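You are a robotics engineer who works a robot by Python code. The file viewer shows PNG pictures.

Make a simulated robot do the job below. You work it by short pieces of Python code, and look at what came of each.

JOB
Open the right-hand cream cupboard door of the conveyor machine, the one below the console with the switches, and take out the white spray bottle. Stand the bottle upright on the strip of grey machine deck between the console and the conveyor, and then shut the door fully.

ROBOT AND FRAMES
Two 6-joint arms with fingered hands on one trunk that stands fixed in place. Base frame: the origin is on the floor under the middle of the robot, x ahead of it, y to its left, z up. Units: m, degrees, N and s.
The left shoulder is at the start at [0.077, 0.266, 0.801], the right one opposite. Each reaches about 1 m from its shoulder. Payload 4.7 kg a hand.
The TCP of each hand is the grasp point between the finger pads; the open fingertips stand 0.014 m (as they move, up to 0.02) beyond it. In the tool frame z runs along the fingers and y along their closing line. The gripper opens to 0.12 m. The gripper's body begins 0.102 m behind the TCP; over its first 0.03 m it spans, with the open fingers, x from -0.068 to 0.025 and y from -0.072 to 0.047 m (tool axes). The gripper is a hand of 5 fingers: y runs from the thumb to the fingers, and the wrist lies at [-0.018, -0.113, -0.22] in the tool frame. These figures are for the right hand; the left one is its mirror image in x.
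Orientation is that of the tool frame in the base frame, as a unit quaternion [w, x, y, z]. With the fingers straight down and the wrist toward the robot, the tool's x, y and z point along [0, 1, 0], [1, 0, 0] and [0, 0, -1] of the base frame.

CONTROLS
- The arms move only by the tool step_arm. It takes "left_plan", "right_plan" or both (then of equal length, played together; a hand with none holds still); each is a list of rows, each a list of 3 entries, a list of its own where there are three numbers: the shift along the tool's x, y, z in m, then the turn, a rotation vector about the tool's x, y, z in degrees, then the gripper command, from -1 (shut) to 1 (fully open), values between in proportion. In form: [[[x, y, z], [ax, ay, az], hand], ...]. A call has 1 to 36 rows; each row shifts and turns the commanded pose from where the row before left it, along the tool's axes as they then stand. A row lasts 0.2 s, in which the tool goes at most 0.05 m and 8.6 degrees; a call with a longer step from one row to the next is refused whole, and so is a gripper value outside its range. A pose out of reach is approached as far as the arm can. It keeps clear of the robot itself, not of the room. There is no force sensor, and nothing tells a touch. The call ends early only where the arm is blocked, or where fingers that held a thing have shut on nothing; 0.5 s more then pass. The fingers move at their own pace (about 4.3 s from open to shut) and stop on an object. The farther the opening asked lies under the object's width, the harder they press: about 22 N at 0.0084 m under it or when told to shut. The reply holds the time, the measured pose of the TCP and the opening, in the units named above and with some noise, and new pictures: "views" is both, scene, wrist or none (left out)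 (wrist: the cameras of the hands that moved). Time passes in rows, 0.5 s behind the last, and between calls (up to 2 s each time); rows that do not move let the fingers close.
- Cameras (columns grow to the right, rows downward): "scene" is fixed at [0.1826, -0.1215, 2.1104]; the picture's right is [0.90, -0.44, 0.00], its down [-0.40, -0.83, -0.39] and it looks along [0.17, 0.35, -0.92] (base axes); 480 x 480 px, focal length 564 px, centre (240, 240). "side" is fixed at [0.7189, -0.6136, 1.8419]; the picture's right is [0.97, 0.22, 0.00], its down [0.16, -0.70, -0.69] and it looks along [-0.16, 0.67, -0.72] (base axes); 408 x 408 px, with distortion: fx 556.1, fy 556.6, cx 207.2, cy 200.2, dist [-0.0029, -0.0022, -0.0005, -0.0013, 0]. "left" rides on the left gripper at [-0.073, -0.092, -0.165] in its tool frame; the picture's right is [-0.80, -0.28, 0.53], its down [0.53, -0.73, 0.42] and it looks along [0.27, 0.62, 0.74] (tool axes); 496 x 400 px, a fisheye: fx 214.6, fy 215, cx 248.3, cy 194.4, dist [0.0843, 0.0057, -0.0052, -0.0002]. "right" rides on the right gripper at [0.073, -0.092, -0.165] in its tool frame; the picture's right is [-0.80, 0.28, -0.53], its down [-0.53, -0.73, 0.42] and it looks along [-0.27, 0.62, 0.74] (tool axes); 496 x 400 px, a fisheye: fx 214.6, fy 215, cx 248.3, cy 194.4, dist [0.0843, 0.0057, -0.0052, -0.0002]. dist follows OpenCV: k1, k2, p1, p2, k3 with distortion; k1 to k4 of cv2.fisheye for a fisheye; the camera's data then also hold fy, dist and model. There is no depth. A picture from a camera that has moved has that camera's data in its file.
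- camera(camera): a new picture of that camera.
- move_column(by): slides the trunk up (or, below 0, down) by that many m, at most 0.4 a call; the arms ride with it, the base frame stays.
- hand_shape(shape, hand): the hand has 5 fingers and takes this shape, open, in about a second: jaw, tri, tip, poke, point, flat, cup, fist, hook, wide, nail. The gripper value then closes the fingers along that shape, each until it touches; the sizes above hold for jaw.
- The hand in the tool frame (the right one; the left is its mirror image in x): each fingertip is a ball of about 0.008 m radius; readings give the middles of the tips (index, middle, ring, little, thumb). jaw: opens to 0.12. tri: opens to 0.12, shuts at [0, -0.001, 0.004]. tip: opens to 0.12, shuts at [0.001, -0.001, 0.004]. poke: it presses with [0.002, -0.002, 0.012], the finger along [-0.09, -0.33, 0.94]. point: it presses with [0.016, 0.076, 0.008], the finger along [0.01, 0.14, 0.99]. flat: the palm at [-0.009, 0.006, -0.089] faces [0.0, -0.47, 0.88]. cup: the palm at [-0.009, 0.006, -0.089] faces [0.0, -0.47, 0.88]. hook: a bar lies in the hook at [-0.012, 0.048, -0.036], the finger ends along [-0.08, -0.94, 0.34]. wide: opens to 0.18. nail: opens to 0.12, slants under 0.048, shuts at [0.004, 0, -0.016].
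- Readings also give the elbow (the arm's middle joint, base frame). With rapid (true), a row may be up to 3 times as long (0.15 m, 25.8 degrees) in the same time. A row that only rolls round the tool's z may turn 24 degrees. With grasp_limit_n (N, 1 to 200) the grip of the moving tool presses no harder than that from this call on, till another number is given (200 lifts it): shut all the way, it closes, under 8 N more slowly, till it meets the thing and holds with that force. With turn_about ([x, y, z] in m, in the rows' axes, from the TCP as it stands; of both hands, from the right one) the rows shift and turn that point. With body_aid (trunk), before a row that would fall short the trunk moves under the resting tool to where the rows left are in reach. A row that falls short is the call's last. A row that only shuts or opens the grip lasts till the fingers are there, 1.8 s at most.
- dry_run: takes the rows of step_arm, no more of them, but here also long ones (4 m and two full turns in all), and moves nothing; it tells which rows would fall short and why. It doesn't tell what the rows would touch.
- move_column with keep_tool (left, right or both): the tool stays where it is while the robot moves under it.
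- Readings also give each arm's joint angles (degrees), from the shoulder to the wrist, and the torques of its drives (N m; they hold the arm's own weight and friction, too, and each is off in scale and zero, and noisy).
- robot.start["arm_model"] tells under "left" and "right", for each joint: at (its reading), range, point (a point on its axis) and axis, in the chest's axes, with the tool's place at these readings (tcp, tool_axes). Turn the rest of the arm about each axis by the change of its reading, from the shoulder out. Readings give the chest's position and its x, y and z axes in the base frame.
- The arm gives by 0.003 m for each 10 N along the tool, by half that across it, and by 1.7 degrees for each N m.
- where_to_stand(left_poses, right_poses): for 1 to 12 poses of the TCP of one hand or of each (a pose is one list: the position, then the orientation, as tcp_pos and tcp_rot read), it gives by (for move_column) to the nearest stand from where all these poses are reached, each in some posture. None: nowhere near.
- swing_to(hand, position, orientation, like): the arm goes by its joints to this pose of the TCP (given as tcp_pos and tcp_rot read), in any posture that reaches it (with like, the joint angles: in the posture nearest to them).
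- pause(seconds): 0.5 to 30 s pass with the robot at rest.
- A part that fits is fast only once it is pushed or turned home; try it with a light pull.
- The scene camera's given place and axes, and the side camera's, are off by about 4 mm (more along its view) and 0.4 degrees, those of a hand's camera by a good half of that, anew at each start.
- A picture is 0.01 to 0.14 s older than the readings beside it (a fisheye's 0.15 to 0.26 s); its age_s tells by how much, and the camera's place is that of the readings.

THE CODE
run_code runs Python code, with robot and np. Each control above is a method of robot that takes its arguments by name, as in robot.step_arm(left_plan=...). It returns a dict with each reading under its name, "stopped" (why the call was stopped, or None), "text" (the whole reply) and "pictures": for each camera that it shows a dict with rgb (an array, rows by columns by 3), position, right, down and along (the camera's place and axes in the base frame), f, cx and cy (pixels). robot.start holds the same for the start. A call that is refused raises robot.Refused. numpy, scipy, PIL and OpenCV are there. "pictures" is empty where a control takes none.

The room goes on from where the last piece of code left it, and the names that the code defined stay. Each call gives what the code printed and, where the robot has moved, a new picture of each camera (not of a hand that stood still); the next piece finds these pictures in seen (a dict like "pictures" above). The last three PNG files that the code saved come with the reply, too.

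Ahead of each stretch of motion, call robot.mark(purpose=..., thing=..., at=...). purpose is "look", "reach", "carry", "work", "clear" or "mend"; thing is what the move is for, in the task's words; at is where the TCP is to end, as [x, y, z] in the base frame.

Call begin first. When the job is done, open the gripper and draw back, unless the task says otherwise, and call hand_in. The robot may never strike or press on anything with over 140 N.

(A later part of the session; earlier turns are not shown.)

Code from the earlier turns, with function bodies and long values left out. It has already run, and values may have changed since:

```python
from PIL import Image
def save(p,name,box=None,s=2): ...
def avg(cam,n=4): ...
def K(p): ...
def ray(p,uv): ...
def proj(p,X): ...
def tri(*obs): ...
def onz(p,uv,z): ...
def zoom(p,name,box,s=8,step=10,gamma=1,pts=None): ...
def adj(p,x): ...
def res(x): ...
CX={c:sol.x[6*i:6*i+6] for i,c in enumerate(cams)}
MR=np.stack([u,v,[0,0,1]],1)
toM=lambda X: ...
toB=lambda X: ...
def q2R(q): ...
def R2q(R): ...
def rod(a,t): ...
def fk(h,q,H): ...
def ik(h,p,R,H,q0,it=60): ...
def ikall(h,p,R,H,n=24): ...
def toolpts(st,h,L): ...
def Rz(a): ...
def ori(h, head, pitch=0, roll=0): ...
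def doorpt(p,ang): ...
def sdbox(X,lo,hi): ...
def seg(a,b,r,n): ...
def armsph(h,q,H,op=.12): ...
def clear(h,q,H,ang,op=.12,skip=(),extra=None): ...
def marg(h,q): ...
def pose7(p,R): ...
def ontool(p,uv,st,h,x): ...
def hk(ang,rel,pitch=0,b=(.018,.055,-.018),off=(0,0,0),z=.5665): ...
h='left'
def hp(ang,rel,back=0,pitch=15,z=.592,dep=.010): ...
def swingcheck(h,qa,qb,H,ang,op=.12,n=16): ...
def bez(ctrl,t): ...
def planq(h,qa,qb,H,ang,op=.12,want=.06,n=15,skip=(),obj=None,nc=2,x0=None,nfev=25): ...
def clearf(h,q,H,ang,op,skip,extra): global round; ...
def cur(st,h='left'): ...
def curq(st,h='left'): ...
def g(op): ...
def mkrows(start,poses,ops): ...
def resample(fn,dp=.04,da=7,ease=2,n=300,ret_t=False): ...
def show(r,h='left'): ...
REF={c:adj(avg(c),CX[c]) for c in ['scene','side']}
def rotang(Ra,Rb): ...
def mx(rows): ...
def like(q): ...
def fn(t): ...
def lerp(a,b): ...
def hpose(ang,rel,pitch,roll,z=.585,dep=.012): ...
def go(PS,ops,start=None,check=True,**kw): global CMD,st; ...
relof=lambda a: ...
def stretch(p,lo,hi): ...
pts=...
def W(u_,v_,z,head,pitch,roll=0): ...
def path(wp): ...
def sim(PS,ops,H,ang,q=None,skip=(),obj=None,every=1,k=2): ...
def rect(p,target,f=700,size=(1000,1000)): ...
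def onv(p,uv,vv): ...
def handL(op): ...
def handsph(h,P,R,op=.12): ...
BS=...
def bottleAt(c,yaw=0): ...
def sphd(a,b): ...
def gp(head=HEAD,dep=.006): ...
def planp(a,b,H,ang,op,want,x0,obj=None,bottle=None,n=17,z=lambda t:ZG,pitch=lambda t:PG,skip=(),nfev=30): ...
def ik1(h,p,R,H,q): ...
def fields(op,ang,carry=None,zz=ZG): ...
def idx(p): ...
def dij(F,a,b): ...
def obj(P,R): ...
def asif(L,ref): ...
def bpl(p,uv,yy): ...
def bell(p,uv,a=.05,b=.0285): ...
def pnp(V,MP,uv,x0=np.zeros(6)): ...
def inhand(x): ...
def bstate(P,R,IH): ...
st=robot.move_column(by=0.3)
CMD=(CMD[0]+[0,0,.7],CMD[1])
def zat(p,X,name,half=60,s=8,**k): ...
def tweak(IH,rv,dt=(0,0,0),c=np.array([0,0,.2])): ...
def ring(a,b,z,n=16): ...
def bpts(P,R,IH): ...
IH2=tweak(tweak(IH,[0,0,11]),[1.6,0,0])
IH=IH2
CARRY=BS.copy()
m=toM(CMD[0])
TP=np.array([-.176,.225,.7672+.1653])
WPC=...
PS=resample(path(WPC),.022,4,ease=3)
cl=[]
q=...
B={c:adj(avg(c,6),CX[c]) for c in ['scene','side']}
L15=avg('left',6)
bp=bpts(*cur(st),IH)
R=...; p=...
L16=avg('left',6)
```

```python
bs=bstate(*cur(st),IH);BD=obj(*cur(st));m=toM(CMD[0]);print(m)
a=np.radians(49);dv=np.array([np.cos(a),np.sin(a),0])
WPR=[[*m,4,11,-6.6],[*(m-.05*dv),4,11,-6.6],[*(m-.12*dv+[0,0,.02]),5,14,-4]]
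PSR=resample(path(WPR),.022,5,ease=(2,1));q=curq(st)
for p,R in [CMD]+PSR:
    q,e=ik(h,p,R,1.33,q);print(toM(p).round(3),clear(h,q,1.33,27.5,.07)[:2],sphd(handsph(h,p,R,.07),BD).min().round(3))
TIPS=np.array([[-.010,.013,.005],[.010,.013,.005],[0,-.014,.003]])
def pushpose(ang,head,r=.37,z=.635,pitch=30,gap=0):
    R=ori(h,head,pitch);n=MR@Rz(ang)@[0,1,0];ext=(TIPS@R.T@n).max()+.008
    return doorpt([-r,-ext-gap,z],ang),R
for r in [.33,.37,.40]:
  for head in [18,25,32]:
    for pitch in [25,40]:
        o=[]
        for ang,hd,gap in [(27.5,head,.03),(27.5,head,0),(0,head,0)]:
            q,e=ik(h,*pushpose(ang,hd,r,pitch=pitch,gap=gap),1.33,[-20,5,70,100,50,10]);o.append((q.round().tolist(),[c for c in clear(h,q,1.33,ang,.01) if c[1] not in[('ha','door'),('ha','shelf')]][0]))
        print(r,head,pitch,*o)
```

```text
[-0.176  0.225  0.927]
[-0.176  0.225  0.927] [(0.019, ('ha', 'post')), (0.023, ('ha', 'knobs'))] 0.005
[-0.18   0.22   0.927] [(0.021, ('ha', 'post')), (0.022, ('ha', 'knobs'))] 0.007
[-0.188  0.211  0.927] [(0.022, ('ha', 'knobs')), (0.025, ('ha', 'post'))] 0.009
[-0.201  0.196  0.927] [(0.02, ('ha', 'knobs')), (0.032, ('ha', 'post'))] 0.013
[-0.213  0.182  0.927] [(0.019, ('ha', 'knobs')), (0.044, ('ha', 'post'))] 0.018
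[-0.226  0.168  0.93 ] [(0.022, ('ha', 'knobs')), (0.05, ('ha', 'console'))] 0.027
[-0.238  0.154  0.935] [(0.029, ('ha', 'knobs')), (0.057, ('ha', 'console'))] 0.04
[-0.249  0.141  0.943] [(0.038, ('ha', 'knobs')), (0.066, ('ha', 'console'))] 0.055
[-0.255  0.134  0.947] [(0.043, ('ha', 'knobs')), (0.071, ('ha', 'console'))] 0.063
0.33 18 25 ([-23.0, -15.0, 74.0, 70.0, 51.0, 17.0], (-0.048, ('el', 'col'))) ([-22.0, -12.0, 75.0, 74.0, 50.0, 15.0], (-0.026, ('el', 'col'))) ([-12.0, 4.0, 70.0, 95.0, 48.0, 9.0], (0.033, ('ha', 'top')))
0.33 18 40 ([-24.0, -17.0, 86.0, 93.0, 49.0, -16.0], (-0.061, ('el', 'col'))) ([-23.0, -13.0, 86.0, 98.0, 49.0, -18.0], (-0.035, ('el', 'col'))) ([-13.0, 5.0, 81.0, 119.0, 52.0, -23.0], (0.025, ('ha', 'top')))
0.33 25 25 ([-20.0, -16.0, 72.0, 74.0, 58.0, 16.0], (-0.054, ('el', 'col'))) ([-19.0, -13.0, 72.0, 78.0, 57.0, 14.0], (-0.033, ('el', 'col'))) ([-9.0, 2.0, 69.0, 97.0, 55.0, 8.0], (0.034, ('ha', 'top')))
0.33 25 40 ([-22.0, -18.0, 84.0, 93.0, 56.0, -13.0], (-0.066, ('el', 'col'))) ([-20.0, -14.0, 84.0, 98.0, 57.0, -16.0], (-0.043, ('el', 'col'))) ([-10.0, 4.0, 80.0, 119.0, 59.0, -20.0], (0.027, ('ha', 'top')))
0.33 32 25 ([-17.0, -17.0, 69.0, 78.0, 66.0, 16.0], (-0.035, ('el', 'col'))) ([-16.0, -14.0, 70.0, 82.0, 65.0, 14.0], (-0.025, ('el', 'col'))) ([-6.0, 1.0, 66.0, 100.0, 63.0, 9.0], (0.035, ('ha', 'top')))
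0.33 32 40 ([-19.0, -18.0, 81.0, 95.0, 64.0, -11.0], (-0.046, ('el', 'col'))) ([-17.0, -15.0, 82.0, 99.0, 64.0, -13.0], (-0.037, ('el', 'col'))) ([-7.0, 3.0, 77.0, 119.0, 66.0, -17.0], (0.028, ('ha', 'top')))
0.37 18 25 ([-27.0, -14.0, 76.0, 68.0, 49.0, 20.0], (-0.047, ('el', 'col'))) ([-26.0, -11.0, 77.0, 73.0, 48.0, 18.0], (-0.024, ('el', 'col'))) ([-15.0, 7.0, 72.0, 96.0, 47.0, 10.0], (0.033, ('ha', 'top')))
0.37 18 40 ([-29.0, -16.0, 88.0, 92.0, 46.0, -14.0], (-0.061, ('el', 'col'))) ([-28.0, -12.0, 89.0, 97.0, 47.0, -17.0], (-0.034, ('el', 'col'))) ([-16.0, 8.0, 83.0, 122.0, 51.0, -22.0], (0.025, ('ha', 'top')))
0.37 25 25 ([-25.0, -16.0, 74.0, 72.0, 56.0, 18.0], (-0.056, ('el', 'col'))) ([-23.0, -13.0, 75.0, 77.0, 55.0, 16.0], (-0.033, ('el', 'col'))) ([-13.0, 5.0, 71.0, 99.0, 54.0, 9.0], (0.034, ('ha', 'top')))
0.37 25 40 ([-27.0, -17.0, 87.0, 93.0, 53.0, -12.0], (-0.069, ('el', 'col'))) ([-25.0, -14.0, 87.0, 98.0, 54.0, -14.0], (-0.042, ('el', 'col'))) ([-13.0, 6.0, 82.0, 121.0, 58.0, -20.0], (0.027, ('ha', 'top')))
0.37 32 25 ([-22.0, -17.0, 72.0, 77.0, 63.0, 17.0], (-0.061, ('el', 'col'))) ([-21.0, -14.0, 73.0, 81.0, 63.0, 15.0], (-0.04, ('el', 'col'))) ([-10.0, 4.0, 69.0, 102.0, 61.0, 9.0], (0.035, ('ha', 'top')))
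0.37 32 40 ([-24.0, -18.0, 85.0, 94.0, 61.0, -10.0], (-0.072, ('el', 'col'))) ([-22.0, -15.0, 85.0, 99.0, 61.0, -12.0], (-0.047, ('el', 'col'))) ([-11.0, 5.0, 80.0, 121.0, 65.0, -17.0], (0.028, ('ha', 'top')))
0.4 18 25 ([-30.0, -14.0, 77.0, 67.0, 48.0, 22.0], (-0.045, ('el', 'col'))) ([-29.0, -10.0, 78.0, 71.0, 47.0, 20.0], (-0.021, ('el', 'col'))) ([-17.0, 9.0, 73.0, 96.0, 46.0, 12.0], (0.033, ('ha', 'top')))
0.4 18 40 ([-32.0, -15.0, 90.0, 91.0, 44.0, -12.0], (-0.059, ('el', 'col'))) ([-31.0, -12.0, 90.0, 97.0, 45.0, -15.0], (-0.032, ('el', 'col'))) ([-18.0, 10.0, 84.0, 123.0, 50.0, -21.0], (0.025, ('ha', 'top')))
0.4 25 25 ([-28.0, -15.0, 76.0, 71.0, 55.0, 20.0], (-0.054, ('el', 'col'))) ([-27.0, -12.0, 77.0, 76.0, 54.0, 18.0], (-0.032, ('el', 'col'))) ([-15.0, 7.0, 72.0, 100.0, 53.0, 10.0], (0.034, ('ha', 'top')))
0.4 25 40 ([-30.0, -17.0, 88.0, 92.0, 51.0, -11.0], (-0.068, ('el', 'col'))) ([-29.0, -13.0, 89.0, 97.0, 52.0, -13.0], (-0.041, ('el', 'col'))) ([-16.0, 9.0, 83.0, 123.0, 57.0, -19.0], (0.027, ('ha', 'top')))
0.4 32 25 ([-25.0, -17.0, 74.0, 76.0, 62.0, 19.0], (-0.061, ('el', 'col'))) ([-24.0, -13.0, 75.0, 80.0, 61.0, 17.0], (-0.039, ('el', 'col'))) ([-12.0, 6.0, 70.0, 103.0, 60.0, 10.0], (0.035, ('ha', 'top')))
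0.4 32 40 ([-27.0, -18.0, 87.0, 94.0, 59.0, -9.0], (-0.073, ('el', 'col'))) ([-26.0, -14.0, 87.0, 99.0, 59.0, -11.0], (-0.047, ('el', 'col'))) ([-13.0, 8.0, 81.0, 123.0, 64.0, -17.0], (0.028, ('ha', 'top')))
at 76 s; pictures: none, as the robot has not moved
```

```python
TIPS=np.array([[-.010,.009,.005],[.010,.009,.005],[0,-.010,.003]])
RP=.562;ZP=.66;PP=20
def pw(ang,head,gap=0): return [*toM(pushpose(ang,head,RP,ZP,PP,gap)[0]),head,PP,0]
pre=pw(27.5,17,.022)
WPR=[[*m,4,11,-6.6],[*(m-.05*dv),4,11,-6.6],[*(m-.13*dv+[0,0,.02]),5,13,-4],[-.385,-.05,.94,7,16,-1],[-.475,-.24,.84,11,19,0],[pre[0]-.004,pre[1]-.008,.73,14,PP,0],pre]
fnR=path(WPR);PSR=resample(fnR,.036,5,ease=(3,2));n=len(PSR)
opsR=np.interp(np.arange(n),[4,n-5],[.07,0])
q=sim(PSR,opsR,1.33,27.5)
angs=27.5-np.cumsum([0,.8,1.3]+[1.7]*12+[1.5,1.2,.9,.6,.4,.3,.2]);print(angs[-1])
PSP=[W(*pw(a,np.interp(a,[0,8,22,27.5],[36,34,25,19]))) for a in angs]
for (p,R),a in zip(PSP,angs):
    q,e=ik(h,p,R,1.33,q);print(round(a,1),q.round(1),round(e,3),clear(h,q,1.33,a,0)[:4])
print(robot.dry_run(left_plan=mkrows(CMD,PSR+PSP[:5],.05))['text'])
```

```text
0 [-0.182  0.218  0.927] 0.07 [  9.2  23.1  89.3 138.2  48.6 -24.5] 0.0 [(0.022, ('ha', 'knobs')), (0.022, ('ha', 'post'))]
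1 [-0.193  0.205  0.927] 0.07 [  6.9  23.2  92.2 138.6  49.3 -24.9] 0.0 [(0.021, ('ha', 'knobs')), (0.027, ('ha', 'post'))]
2 [-0.21   0.185  0.927] 0.07 [  3.6  23.3  96.5 138.9  50.2 -25.3] 0.0 [(0.019, ('ha', 'knobs')), (0.041, ('ha', 'post'))]
3 [-0.233  0.16   0.935] 0.07 [ -0.5  23.8 102.8 140.   52.6 -27.6] 0.0 [(0.028, ('ha', 'knobs')), (0.056, ('ha', 'console'))]
4 [-0.255  0.135  0.946] 0.07 [ -4.3  24.4 109.  140.9  55.4 -30.3] 0.0 [(0.041, ('ha', 'knobs')), (0.069, ('ha', 'console'))]
5 [-0.276  0.108  0.947] 0.066 [ -8.6  24.2 113.6 140.3  56.4 -31.2] 0.0 [(0.043, ('ha', 'knobs')), (0.071, ('ha', 'console'))]
6 [-0.298  0.08   0.946] 0.061 [-13.   23.7 117.7 139.3  56.7 -31.4] 0.0 [(0.043, ('ha', 'knobs')), (0.071, ('ha', 'console'))]
7 [-0.319  0.052  0.946] 0.057 [-17.5  23.  121.4 137.9  56.5 -31.4] 0.0 [(0.049, ('ha', 'knobs')), (0.071, ('ha', 'console'))]
8 [-0.339  0.023  0.944] 0.053 [-22.   21.9 124.7 136.2  55.7 -31. ] 0.0 [(0.064, ('ha', 'knobs')), (0.074, ('ha', 'console'))]
9 [-0.358 -0.006  0.943] 0.048 [-26.7  20.4 127.5 134.2  54.3 -30.5] 0.0 [(0.065, ('ha', 'knobs')), (0.087, ('ha', 'console'))]
10 [-0.377 -0.036  0.941] 0.044 [-31.4  18.5 129.9 131.8  52.3 -29.7] 0.0 [(0.078, ('ha', 'knobs')), (0.091, ('ha', 'console'))]
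11 [-0.394 -0.066  0.938] 0.039 [-36.2  15.9 131.6 129.   49.6 -28.6] 0.0 [(0.1, ('ha', 'console')), (0.1, ('ha', 'knobs'))]
12 [-0.411 -0.096  0.93 ] 0.035 [-41.   12.9 132.1 125.1  45.9 -26.1] 0.0 [(0.114, ('ha', 'console')), (0.126, ('ha', 'knobs'))]
13 [-0.427 -0.124  0.919] 0.031 [-45.5   9.7 131.4 120.   41.6 -22.1] 0.0 [(0.106, ('el', 'col')), (0.133, ('ha', 'console'))]
14 [-0.442 -0.153  0.905] 0.026 [-49.6   6.5 129.7 113.4  37.3 -16.3] 0.0 [(0.076, ('el', 'col')), (0.14, ('fo', 'col'))]
15 [-0.455 -0.18   0.888] 0.022 [-53.1   3.4 127.1 104.9  33.5  -8.5] 0.0 [(0.048, ('el', 'col')), (0.115, ('fo', 'col'))]
16 [-0.466 -0.207  0.869] 0.018 [-55.8   0.3 123.6  94.6  30.8   1.3] 0.0 [(0.022, ('el', 'col')), (0.092, ('fo', 'col'))]
17 [-0.474 -0.233  0.846] 0.013 [-57.7  -2.6 119.5  83.1  29.5  12.3] 0.0 [(-0.001, ('el', 'col')), (0.069, ('fo', 'col'))]
18 [-0.477 -0.257  0.821] 0.009 [-58.5  -5.4 114.5  71.8  29.8  22.9] 0.0 [(-0.022, ('el', 'col')), (0.047, ('fo', 'col'))]
19 [-0.479 -0.279  0.794] 0.004 [-58.3  -7.3 108.8  62.3  31.8  32.2] 0.0 [(-0.036, ('el', 'col')), (0.032, ('fo', 'col'))]
20 [-0.481 -0.295  0.763] 0.0 [-57.   -8.3 102.3  55.9  35.1  39.1] 0.0 [(-0.041, ('el', 'col')), (0.024, ('fo', 'col'))]
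21 [-0.482 -0.303  0.729] 0.0 [-53.9  -8.3  95.   53.2  39.4  43.1] 0.0 [(-0.036, ('el', 'col')), (0.024, ('fo', 'col'))]
22 [-0.48  -0.302  0.694] 0.0 [-49.7  -7.7  87.2  53.2  43.9  45.3] 0.0 [(-0.025, ('el', 'col')), (0.026, ('ha', 'door'))]
23 [-0.479 -0.298  0.671] 0.0 [-46.4  -7.1  81.9  53.9  46.9  46.4] 0.0 [(-0.017, ('el', 'col')), (0.023, ('ha', 'door'))]
24 [-0.478 -0.295  0.66 ] 0.0 [-44.7  -6.8  79.2  54.4  48.4  46.9] 0.0 [(-0.013, ('el', 'col')), (0.014, ('ha', 'handle'))]
-0.09999999999999432
27.5 [-43.4  -5.2  79.9  59.7  48.6  43.7] 0.0 [(-0.001, ('ha', 'door')), (0.0, ('el', 'col')), (0.014, ('ha', 'handle')), (0.053, ('fo', 'col'))]
26.7 [-43.   -4.7  80.1  61.7  48.8  42.6] 0.0 [(-0.001, ('ha', 'door')), (0.005, ('el', 'col')), (0.014, ('ha', 'handle')), (0.058, ('fo', 'col'))]
25.4 [-42.1  -3.9  80.4  64.9  49.3  40.6] 0.0 [(-0.001, ('ha', 'door')), (0.012, ('el', 'col')), (0.014, ('ha', 'handle')), (0.066, ('fo', 'col'))]
23.7 [-41.   -2.7  80.7  69.1  50.   38.2] 0.0 [(-0.001, ('ha', 'door')), (0.013, ('ha', 'handle')), (0.022, ('el', 'col')), (0.077, ('fo', 'col'))]
22.0 [-39.8  -1.5  80.9  73.3  50.9  35.8] 0.0 [(-0.001, ('ha', 'door')), (0.013, ('ha', 'handle')), (0.032, ('el', 'col')), (0.087, ('fo', 'col'))]
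20.3 [-38.7  -0.1  81.   76.6  51.5  34. ] 0.0 [(-0.001, ('ha', 'door')), (0.013, ('ha', 'handle')), (0.044, ('el', 'col')), (0.1, ('fo', 'col'))]
18.6 [-37.5   1.3  81.   79.9  52.1  32.3] 0.0 [(-0.001, ('ha', 'door')), (0.013, ('ha', 'handle')), (0.055, ('el', 'col')), (0.113, ('fo', 'col'))]
16.9 [-36.3   2.8  80.9  83.1  52.8  30.7] 0.0 [(-0.001, ('ha', 'door')), (0.013, ('ha', 'handle')), (0.067, ('el', 'col')), (0.126, ('fo', 'col'))]
15.2 [-35.    4.2  80.6  86.2  53.5  29.2] 0.0 [(-0.001, ('ha', 'door')), (0.013, ('ha', 'handle')), (0.079, ('el', 'col')), (0.138, ('fo', 'col'))]
13.5 [-33.6   5.6  80.3  89.2  54.3  27.7] 0.0 [(-0.001, ('ha', 'door')), (0.013, ('ha', 'handle')), (0.091, ('el', 'col')), (0.124, ('ha', 'top'))]
11.8 [-32.2   6.9  79.9  92.1  55.2  26.4] 0.0 [(-0.001, ('ha', 'door')), (0.012, ('ha', 'handle')), (0.103, ('el', 'col')), (0.108, ('ha', 'top'))]
10.1 [-30.7   8.3  79.2  94.8  56.1  25.3] 0.0 [(-0.001, ('ha', 'door')), (0.012, ('ha', 'handle')), (0.092, ('ha', 'top')), (0.096, ('ha', 'lhandle'))]
8.4 [-29.2   9.6  78.5  97.4  56.9  24.2] 0.0 [(-0.001, ('ha', 'door')), (0.012, ('ha', 'handle')), (0.077, ('ha', 'top')), (0.082, ('ha', 'lhandle'))]
6.7 [-27.7  11.   77.6  99.6  57.4  23.5] 0.0 [(-0.001, ('ha', 'door')), (0.012, ('ha', 'handle')), (0.061, ('ha', 'top')), (0.068, ('ha', 'lhandle'))]
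5.0 [-26.3  12.4  76.6 101.5  57.6  22.9] 0.0 [(-0.001, ('ha', 'door')), (0.012, ('ha', 'handle')), (0.046, ('ha', 'top')), (0.053, ('ha', 'leftdoor'))]
3.5 [-25.   13.5  75.6 103.1  57.8  22.5] 0.0 [(-0.001, ('ha', 'door')), (0.012, ('ha', 'handle')), (0.033, ('ha', 'top')), (0.039, ('ha', 'leftdoor'))]
2.3 [-23.9  14.4  74.7 104.4  57.9  22.2] 0.0 [(-0.001, ('ha', 'door')), (0.013, ('ha', 'handle')), (0.024, ('ha', 'top')), (0.028, ('ha', 'leftdoor'))]
1.4 [-23.   15.1  74.  105.2  58.   22. ] 0.0 [(-0.001, ('ha', 'door')), (0.012, ('ha', 'handle')), (0.019, ('ha', 'top')), (0.021, ('ha', 'leftdoor'))]
0.8 [-22.5  15.5  73.5 105.8  58.   21.8] 0.0 [(-0.0, ('ha', 'door')), (0.012, ('ha', 'handle')), (0.016, ('ha', 'leftdoor')), (0.017, ('ha', 'top'))]
0.4 [-22.1  15.8  73.2 106.2  58.1  21.8] 0.0 [(-0.0, ('ha', 'door')), (0.012, ('ha', 'handle')), (0.014, ('ha', 'leftdoor')), (0.016, ('ha', 'top'))]
0.1 [-21.8  16.   72.9 106.5  58.1  21.7] 0.0 [(-0.0, ('ha', 'door')), (0.012, ('ha', 'handle')), (0.012, ('ha', 'leftdoor')), (0.014, ('ha', 'top'))]
-0.1 [-21.6  16.1  72.7 106.6  58.1  21.7] 0.0 [(-0.0, ('ha', 'door')), (0.011, ('ha', 'leftdoor')), (0.012, ('ha', 'handle')), (0.013, ('ha', 'top'))]
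left hand would fall short: row 20, 21, 22 (row 20: the arm would meet the robot's body; short by 0.036 m and 1.0 degrees; another posture of the arm reaches the last pose; with body_aid the robot looks for a place from which the rows are in reach)
left fingertips at the last pose, as now bent (base frame): [[0.161, 0.491, 0.667], [0.151, 0.495, 0.648], [0.087, 0.439, 0.658], [0.078, 0.432, 0.647], [0.169, 0.465, 0.659]]
at 76 s; pictures: scene, side
```

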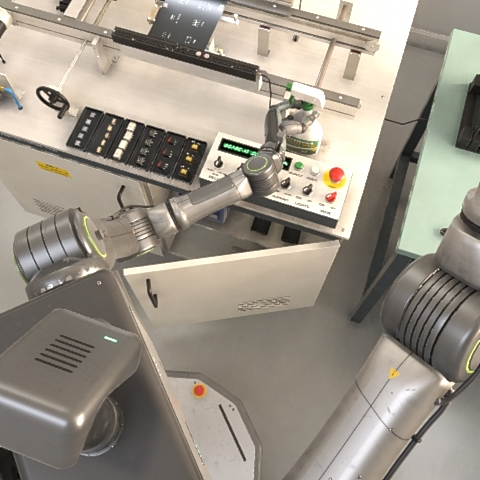

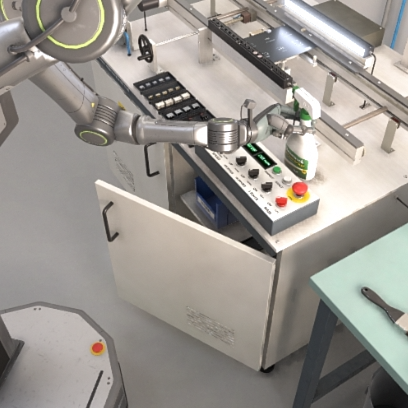

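```python
RP=.562;ZP=.655;PP=13
pre=pw(27.5,12,.018)
WPR=[[*m,4,11,-6.6],[*(m-.05*dv),4,11,-6.6],[*(m-.13*dv+[0,0,.02]),4,12,-4],[-.40,-.04,.925,2,13,-1],[-.51,-.21,.815,2,13,0],[-.525,-.298,.705,6,13,0],[pre[0]-.018,pre[1]-.012,ZP+.003,10,PP,0]]
fnR=path(WPR);PSR=resample(fnR,.036,5,ease=(3,2));n=len(PSR)
opsR=np.interp(np.arange(n),[4,n-5],[.07,0])
q=sim(PSR,opsR,1.33,27.5,every=1)
PSP=[W(*pw(a,np.interp(a,[0,8,22,27.5],[36,34,24,15]))) for a in angs]
PS0=resample(lerp(PSR[-1],PSP[0]),.014,4,ease=(0,1))[:-1]
for (p,R),a in zip(PS0+PSP,[27.5]*len(PS0)+list(angs)):
    q,e=ik(h,p,R,1.33,q)
    if a>24 or a<.5: print(round(a,1),q.round(1),round(e,3),clear(h,q,1.33,a,0)[:4])
print(robot.dry_run(left_plan=mkrows(CMD,PSR+PS0+PSP[:5],.05))['text'])
```

```text
0 [-0.182  0.218  0.927] 0.07 [  9.2  23.1  89.3 138.2  48.6 -24.5] 0.0 [(0.022, ('ha', 'knobs')), (0.022, ('ha', 'post'))]
1 [-0.193  0.205  0.927] 0.07 [  6.9  23.2  92.2 138.6  49.3 -24.9] 0.0 [(0.021, ('ha', 'knobs')), (0.027, ('ha', 'post'))]
2 [-0.21   0.186  0.927] 0.07 [  3.6  23.3  96.4 138.9  50.2 -25.3] 0.0 [(0.019, ('ha', 'knobs')), (0.041, ('ha', 'post'))]
3 [-0.233  0.16   0.935] 0.07 [ -0.6  23.9 102.6 139.8  52.  -27.2] 0.0 [(0.028, ('ha', 'knobs')), (0.056, ('ha', 'console'))]
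4 [-0.254  0.135  0.946] 0.07 [ -4.7  24.7 108.6 140.4  53.7 -29.2] 0.0 [(0.039, ('ha', 'knobs')), (0.067, ('ha', 'console'))]
5 [-0.277  0.109  0.947] 0.066 [ -9.2  24.8 112.9 139.8  53.9 -29.2] 0.0 [(0.041, ('ha', 'knobs')), (0.069, ('ha', 'console'))]
6 [-0.3    0.082  0.945] 0.061 [-13.9  25.  116.5 138.7  53.2 -28.4] 0.0 [(0.039, ('ha', 'knobs')), (0.067, ('ha', 'console'))]
7 [-0.322  0.056  0.942] 0.057 [-18.7  25.  119.5 137.2  51.8 -26.9] 0.0 [(0.041, ('ha', 'knobs')), (0.065, ('ha', 'console'))]
8 [-0.345  0.03   0.938] 0.053 [-23.6  24.9 121.8 135.1  49.8 -24.8] 0.0 [(0.054, ('ha', 'knobs')), (0.064, ('ha', 'console'))]
9 [-0.367  0.003  0.934] 0.048 [-28.5  24.5 123.6 132.2  47.5 -21.9] 0.0 [(0.054, ('ha', 'knobs')), (0.07, ('ha', 'console'))]
10 [-0.388 -0.024  0.928] 0.044 [-33.3  23.7 124.7 128.4  44.8 -18.3] 0.0 [(0.062, ('ha', 'knobs')), (0.077, ('ha', 'console'))]
11 [-0.409 -0.052  0.922] 0.039 [-38.   22.3 125.2 123.5  42.  -13.8] 0.0 [(0.08, ('ha', 'console')), (0.083, ('ha', 'knobs'))]
12 [-0.429 -0.078  0.912] 0.035 [-42.3  20.7 124.4 117.   38.8  -7.7] 0.0 [(0.092, ('ha', 'console')), (0.107, ('ha', 'trays'))]
13 [-0.448 -0.104  0.898] 0.031 [-46.   18.9 122.5 108.8  35.8   0.3] 0.0 [(0.11, ('ha', 'console')), (0.112, ('ha', 'trays'))]
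14 [-0.467 -0.129  0.882] 0.026 [-49.1  17.  119.7  99.   33.5  10. ] 0.0 [(0.123, ('ha', 'trays')), (0.133, ('ha', 'console'))]
15 [-0.483 -0.153  0.863] 0.022 [-51.6  15.  116.2  88.   32.2  20.9] 0.0 [(0.133, ('ha', 'door')), (0.135, ('el', 'col'))]
16 [-0.497 -0.178  0.843] 0.018 [-53.4  12.9 112.   76.4  32.1  32.2] 0.0 [(0.109, ('ha', 'door')), (0.117, ('el', 'col'))]
17 [-0.508 -0.203  0.821] 0.013 [-54.4  10.6 107.4  65.4  33.1  42.8] 0.0 [(0.087, ('ha', 'door')), (0.099, ('el', 'col'))]
18 [-0.514 -0.228  0.798] 0.009 [-54.8   8.  102.4  55.7  35.3  51.6] 0.0 [(0.071, ('ha', 'door')), (0.08, ('el', 'col'))]
19 [-0.519 -0.253  0.774] 0.004 [-54.6   5.5  96.9  48.3  38.5  58.3] 0.0 [(0.058, ('ha', 'door')), (0.062, ('el', 'col'))]
20 [-0.522 -0.276  0.748] 0.0 [-53.7   3.3  90.7  43.1  42.6  63.1] 0.0 [(0.033, ('ha', 'door')), (0.047, ('el', 'col'))]
21 [-0.525 -0.294  0.719] 0.0 [-51.5   1.6  83.3  40.3  47.4  66.3] 0.0 [(0.014, ('ha', 'door')), (0.037, ('el', 'col'))]
22 [-0.519 -0.301  0.686] 0.0 [-47.6   0.1  75.5  40.2  52.   67.1] 0.0 [(0.012, ('ha', 'door')), (0.033, ('el', 'col'))]
23 [-0.505 -0.303  0.667] 0.0 [-44.7  -1.5  71.2  41.   54.4  66.2] 0.0 [(0.016, ('ha', 'door')), (0.025, ('el', 'col'))]
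24 [-0.498 -0.303  0.658] 0.0 [-43.2  -2.3  69.1  41.6  55.7  65.7] 0.0 [(0.019, ('ha', 'door')), (0.022, ('el', 'col'))]
27.5 [-42.1  -2.6  69.7  44.7  55.4  63. ] 0.0 [(0.011, ('ha', 'door')), (0.021, ('el', 'col')), (0.025, ('ha', 'handle')), (0.072, ('fo', 'col'))]
27.5 [-41.   -2.9  70.3  47.8  55.3  60.2] 0.0 [(0.003, ('ha', 'door')), (0.016, ('ha', 'handle')), (0.02, ('el', 'col')), (0.071, ('fo', 'col'))]
27.5 [-40.4  -3.   70.5  49.4  55.3  58.9] 0.0 [(-0.001, ('ha', 'door')), (0.012, ('ha', 'handle')), (0.02, ('el', 'col')), (0.071, ('fo', 'col'))]
26.7 [-39.9  -2.7  70.8  51.6  55.4  57.6] 0.0 [(-0.001, ('ha', 'door')), (0.012, ('ha', 'handle')), (0.023, ('el', 'col')), (0.074, ('fo', 'col'))]
25.4 [-39.1  -2.2  71.2  55.1  55.7  55.4] 0.0 [(-0.001, ('ha', 'door')), (0.011, ('ha', 'handle')), (0.028, ('el', 'col')), (0.079, ('fo', 'col'))]
0.4 [-19.2  14.8  64.3  95.9  60.1  35.9] 0.0 [(-0.001, ('ha', 'door')), (0.009, ('ha', 'handle')), (0.014, ('ha', 'leftdoor')), (0.02, ('ha', 'top'))]
0.1 [-18.9  14.9  64.   96.2  60.   35.9] 0.0 [(-0.001, ('ha', 'door')), (0.009, ('ha', 'handle')), (0.012, ('ha', 'leftdoor')), (0.019, ('ha', 'top'))]
-0.1 [-18.7  15.1  63.8  96.3  60.   35.9] 0.0 [(-0.001, ('ha', 'door')), (0.009, ('ha', 'handle')), (0.011, ('ha', 'leftdoor')), (0.018, ('ha', 'leftbody'))]
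every row is in reach
left fingertips at the last pose, as now bent (base frame): [[0.16, 0.491, 0.663], [0.153, 0.496, 0.643], [0.088, 0.441, 0.643], [0.079, 0.435, 0.631], [0.168, 0.465, 0.654]]
at 76 s; pictures: scene, side
```

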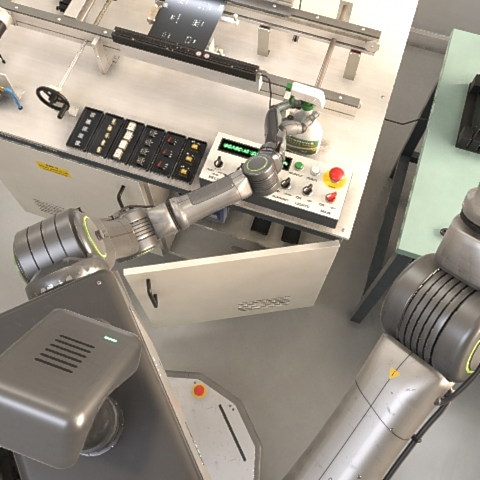

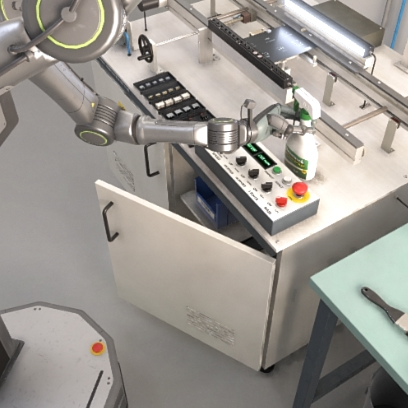

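```python
robot.mark(purpose='clear',thing='white spray bottle',at=[float(x) for x in toB(m-.13*dv+[0,0,.02])])
go([CMD],.066,check=False)
L17=avg('left',6);zoom(L17,'c.png',(120,100,370,340),4,step=20)
B={c:adj(avg(c,4),CX[c]) for c in ['scene','side']}
zat(B['scene'],cur(st)[0]-[0,0,.04],'a.png',60,8,gamma=1.5);zat(B['side'],cur(st)[0]-[0,0,.04],'b.png',60,8,gamma=1.5)
```

```text
(1, np.float64(0.0), np.float64(0.0))
stopped None t 77.5
_tcp_pos [0.7183, 0.5617, 0.9263]
_tcp_rot [0.632, -0.073, 0.771, -0.012]
_opening 0.0658
_fingertips [[-0.0098, 0.0403, 0.0034], [0.0105, 0.0424, 0.0041], [0.0295, -0.0084, -0.0661], [0.0428, -0.0095, -0.0735], [0.0007, -0.0428, 0.0025]]
_joint angles [10.0, 23.2, 0.0, 88.9, 138.5, 49.2, -25.1]
_joint torques [17.66, 11.23, -0.85, 10.74, -1.27, -0.64, -0.06]
chest [0.005, 0.0036, 1.3289]
err [ 0.0011  0.     -0.0007] 0.6406868824373884
at 78 s; pictures: scene, left, side, c.png, a.png, b.png
```

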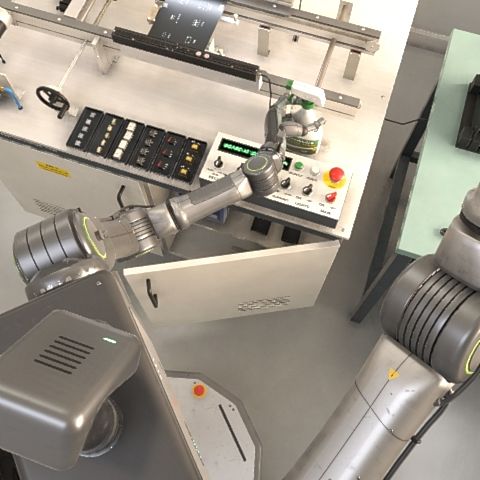

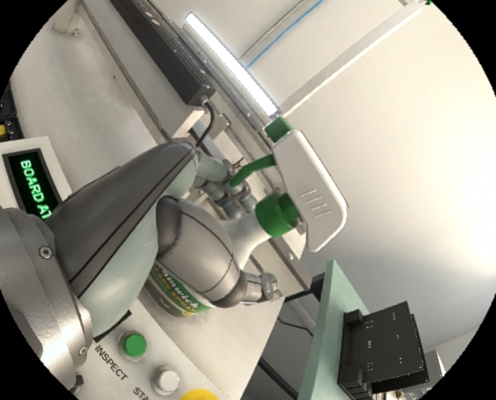

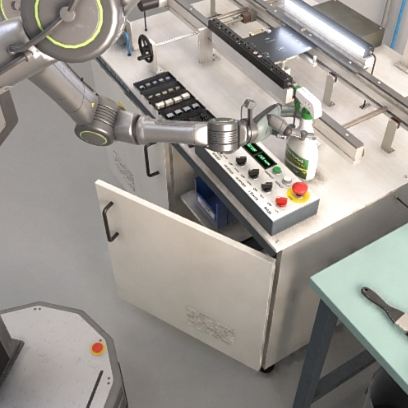

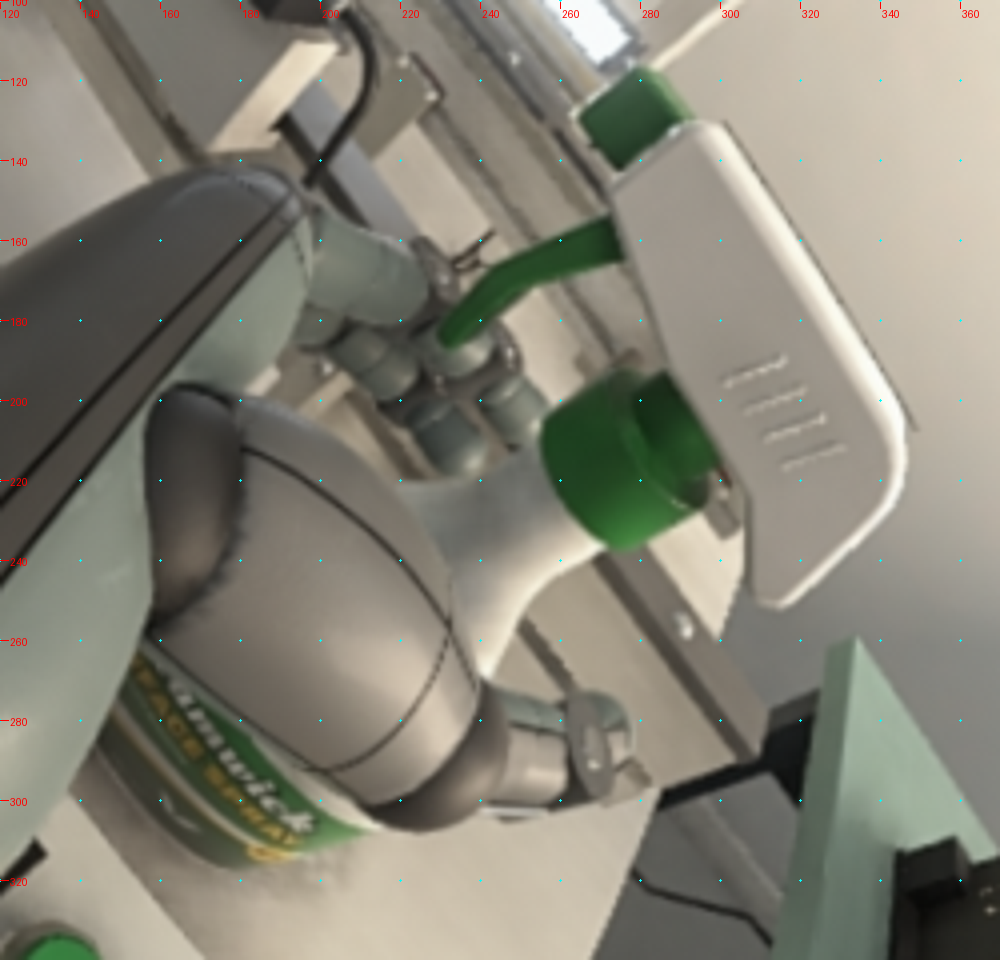

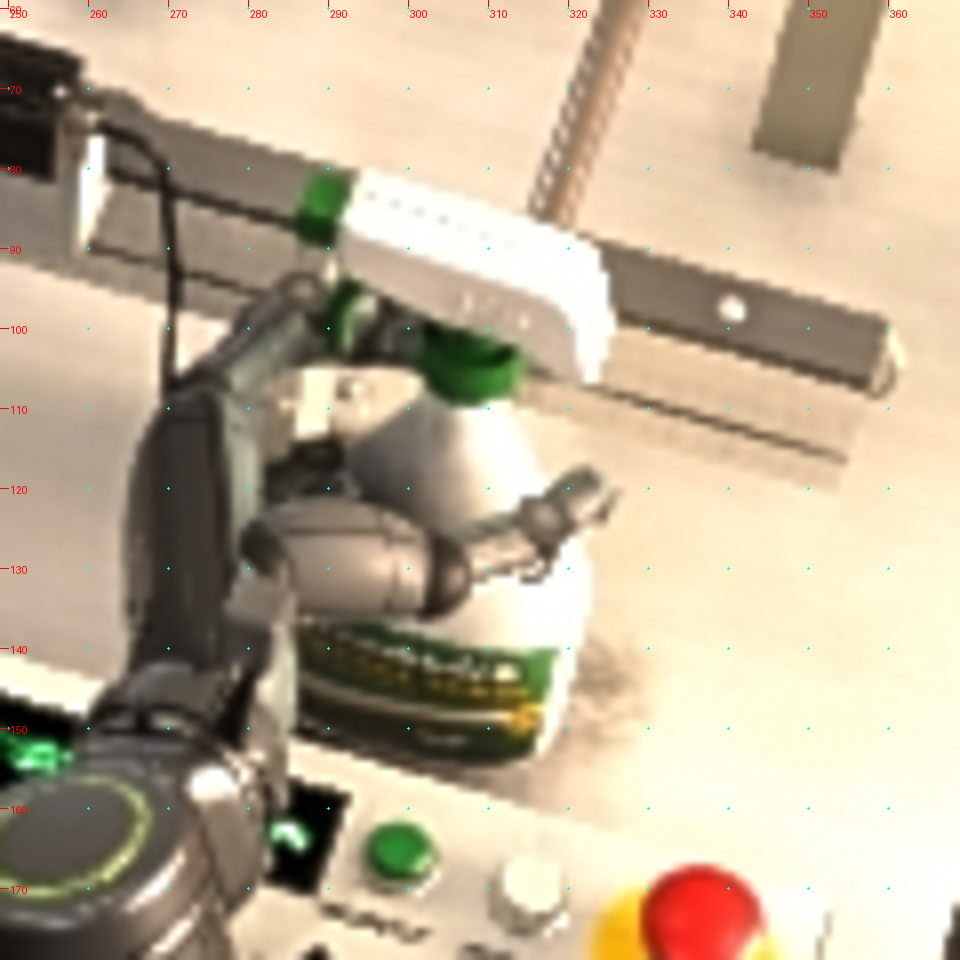

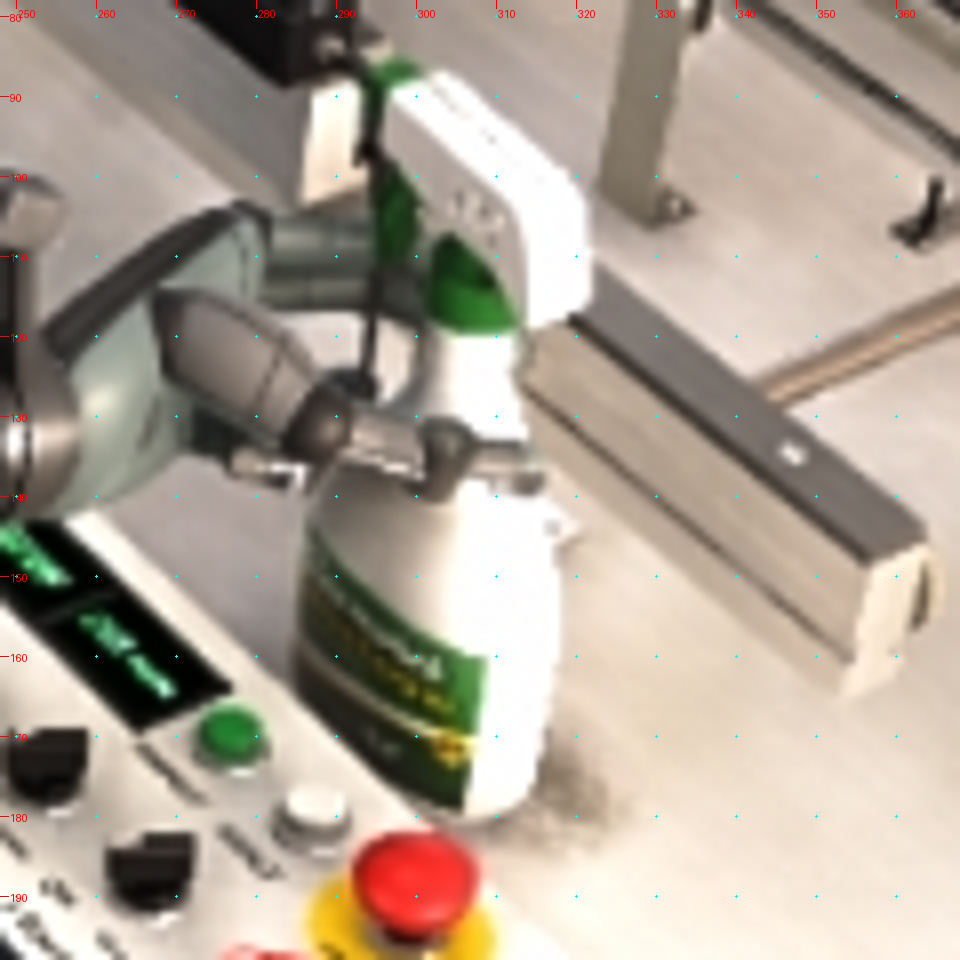

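```python
sy=np.array([-dv[1],dv[0],0])*.004
WPR=[[*m,4,11,-6.6],[*(m-.05*dv+sy),4,11,-6.6],[*(m-.13*dv+sy+[0,0,.022]),4,12,-4],[-.40,-.04,.93,2,13,-1],[-.515,-.215,.822,2,13,0],[-.538,-.318,.712,5,13,0],[pre[0]-.02,pre[1]-.016,ZP+.003,10,PP,0]]
PSR=resample(path(WPR),.036,5,ease=(5,2));n=len(PSR)
opsR=np.interp(np.arange(n),[6,n-5],[.08,0])
q=curq(st);cl=[]
for (p,R),op in zip(PSR,opsR):
    q,e=ik(h,p,R,1.33,q);cl.append(clear(h,q,1.33,27.5,op)[0])
print(cl)
robot.mark(purpose='reach',thing='right-hand cupboard door',at=[float(x) for x in PSP[0][0]])
go(PSR,opsR)
B={c:adj(avg(c,4),CX[c]) for c in ['scene','side']};L18=avg('left',4)
zoom(L18,'a.png',(170,100,420,350),4,step=20,pts=np.vstack([pts,[doorpt([-RP,0,ZP],27.5)]]));zoom(B['side'],'b.png',(50,150,150,250),9,pts=pts)
```

```text
[(0.017, ('ha', 'post')), (0.019, ('ha', 'post')), (0.02, ('ha', 'knobs')), (0.019, ('ha', 'knobs')), (0.028, ('ha', 'knobs')), (0.041, ('ha', 'knobs')), (0.043, ('ha', 'knobs')), (0.042, ('ha', 'knobs')), (0.043, ('ha', 'knobs')), (0.054, ('ha', 'knobs')), (0.058, ('ha', 'knobs')), (0.064, ('ha', 'knobs')), (0.083, ('ha', 'knobs')), (0.094, ('ha', 'console')), (0.112, ('ha', 'console')), (0.124, ('ha', 'trays')), (0.138, ('el', 'col')), (0.119, ('ha', 'door')), (0.099, ('ha', 'door')), (0.085, ('el', 'col')), (0.067, ('el', 'col')), (0.051, ('el', 'col')), (0.038, ('el', 'col')), (0.034, ('el', 'col')), (0.027, ('ha', 'door')), (0.023, ('el', 'col')), (0.021, ('el', 'col'))]
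(27, np.float64(0.034724287797933885), np.float64(2.360227835868587))
stopped None t 84.4
_tcp_pos [0.1135, 0.4132, 0.6575]
_tcp_rot [0.617, -0.07, 0.782, 0.054]
_opening 0.0001
_fingertips [[-0.0102, 0.0033, 0.0053], [0.0095, 0.0039, 0.0032], [0.0289, -0.0073, -0.0726], [0.0426, -0.0088, -0.0789], [0.0, -0.0068, 0.0031]]
_joint angles [-43.7, -2.4, 0.0, 69.1, 41.4, 55.8, 65.7]
_joint torques [-12.04, 2.53, -0.97, 6.85, -0.47, 1.9, -0.1]
chest [0.0028, 0.0023, 1.3293]
err [ 0.0011 -0.0007 -0.0005] 0.49666861416161984
at 84 s; pictures: scene, left, side, a.png, b.png
```

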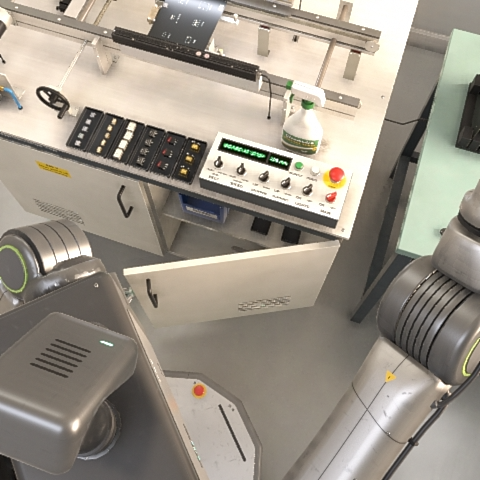

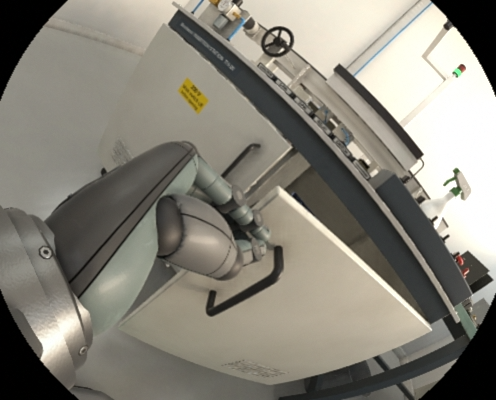

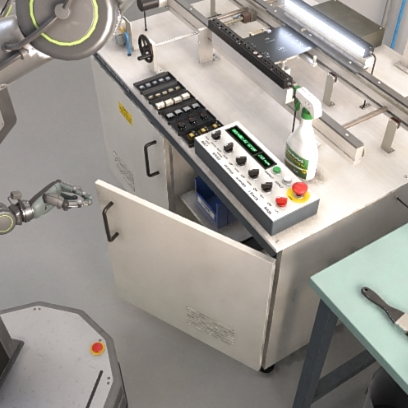

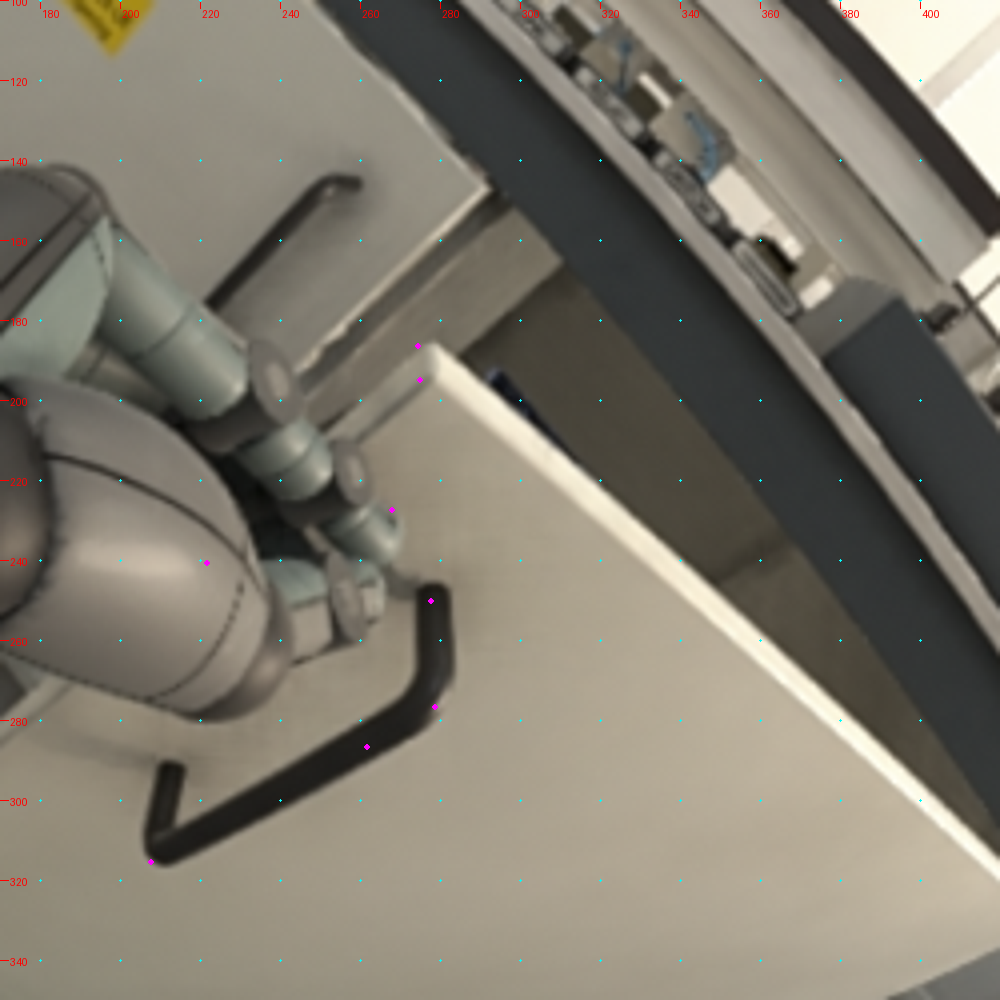

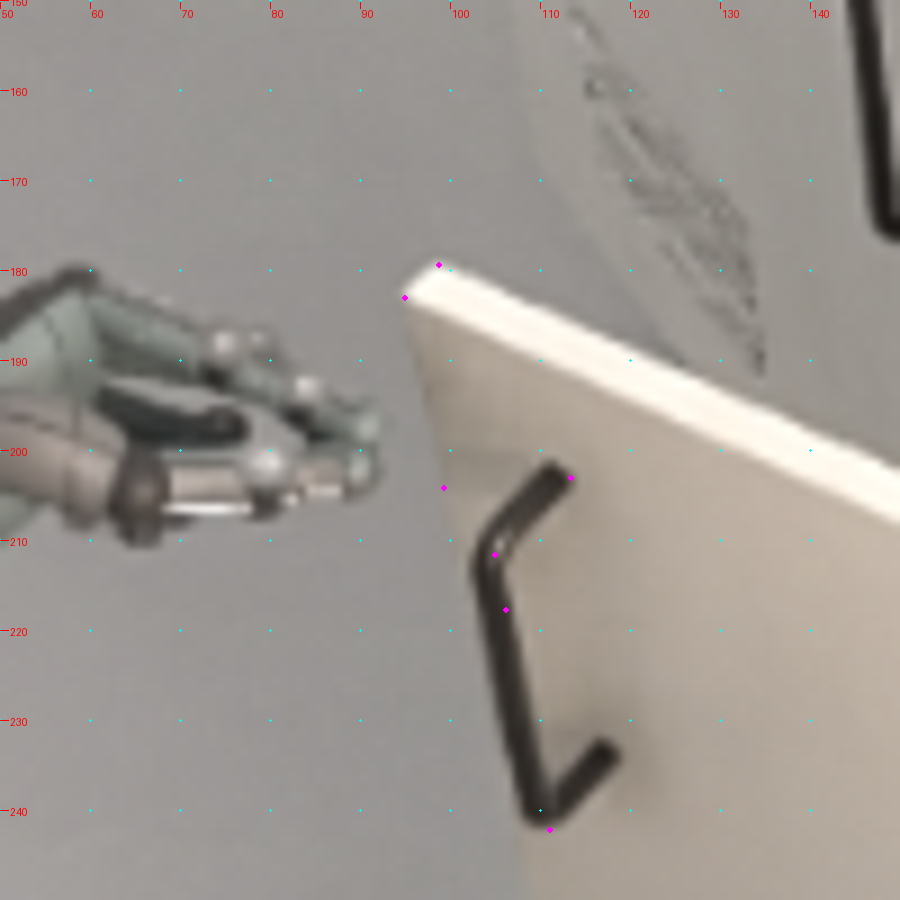

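```python
TIPS=np.array(st['left_fingertips'])[[0,1,4]];ZP=.658;RP=.561
PSP=[W(*pw(a,np.interp(a,[0,8,22,27.5],[36,34,24,15]))) for a in angs]
PS0=resample(lerp(CMD,PSP[0]),.011,4,ease=(1,1))[:-1]
robot.mark(purpose='work',thing='right-hand cupboard door',at=[float(x) for x in PSP[-1][0]])
go(PS0+PSP,0)
B={c:adj(avg(c,6),CX[c]) for c in ['scene','side']};L19=avg('left',6)
zoom(L19,'a.png',(170,100,420,350),4,step=20)
def cmp(c,box,name,s):
    a=B[c]['rgb'];b=REF[c]['rgb'];x0,y0,x1,y1=box
    im=np.concatenate([b[y0:y1,x0:x1],a[y0:y1,x0:x1],np.clip(128+2*(a-b),0,255)[y0:y1,x0:x1]],1)
    im=Image.fromarray(im.astype(np.uint8));im.resize((im.width*s,im.height*s),Image.BICUBIC).save(name)
cmp('scene',(120,170,210,275),'b.png',5);cmp('side',(130,125,220,290),'c.png',5)
```

```text
(26, np.float64(0.01660572666893606), np.float64(2.781818181818182))
stopped None t 90.1
_tcp_pos [0.2719, 0.6622, 0.656]
_tcp_rot [0.591, -0.243, 0.744, 0.193]
_opening 0.0001
_fingertips [[-0.0103, 0.0029, 0.0043], [0.0095, 0.0039, 0.0032], [0.0289, -0.0073, -0.0726], [0.0426, -0.0088, -0.0789], [0.0, -0.0068, 0.0031]]
_joint angles [-19.5, 15.0, 0.0, 65.2, 96.7, 60.2, 35.2]
_joint torques [2.3, 12.27, -0.75, 9.37, -1.76, 1.0, -0.14]
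chest [0.0033, 0.0015, 1.3298]
err [-0.0033 -0.0016 -0.002 ] 0.18971066949324872
at 90 s; pictures: scene, left, side, a.png, b.png, c.png
```

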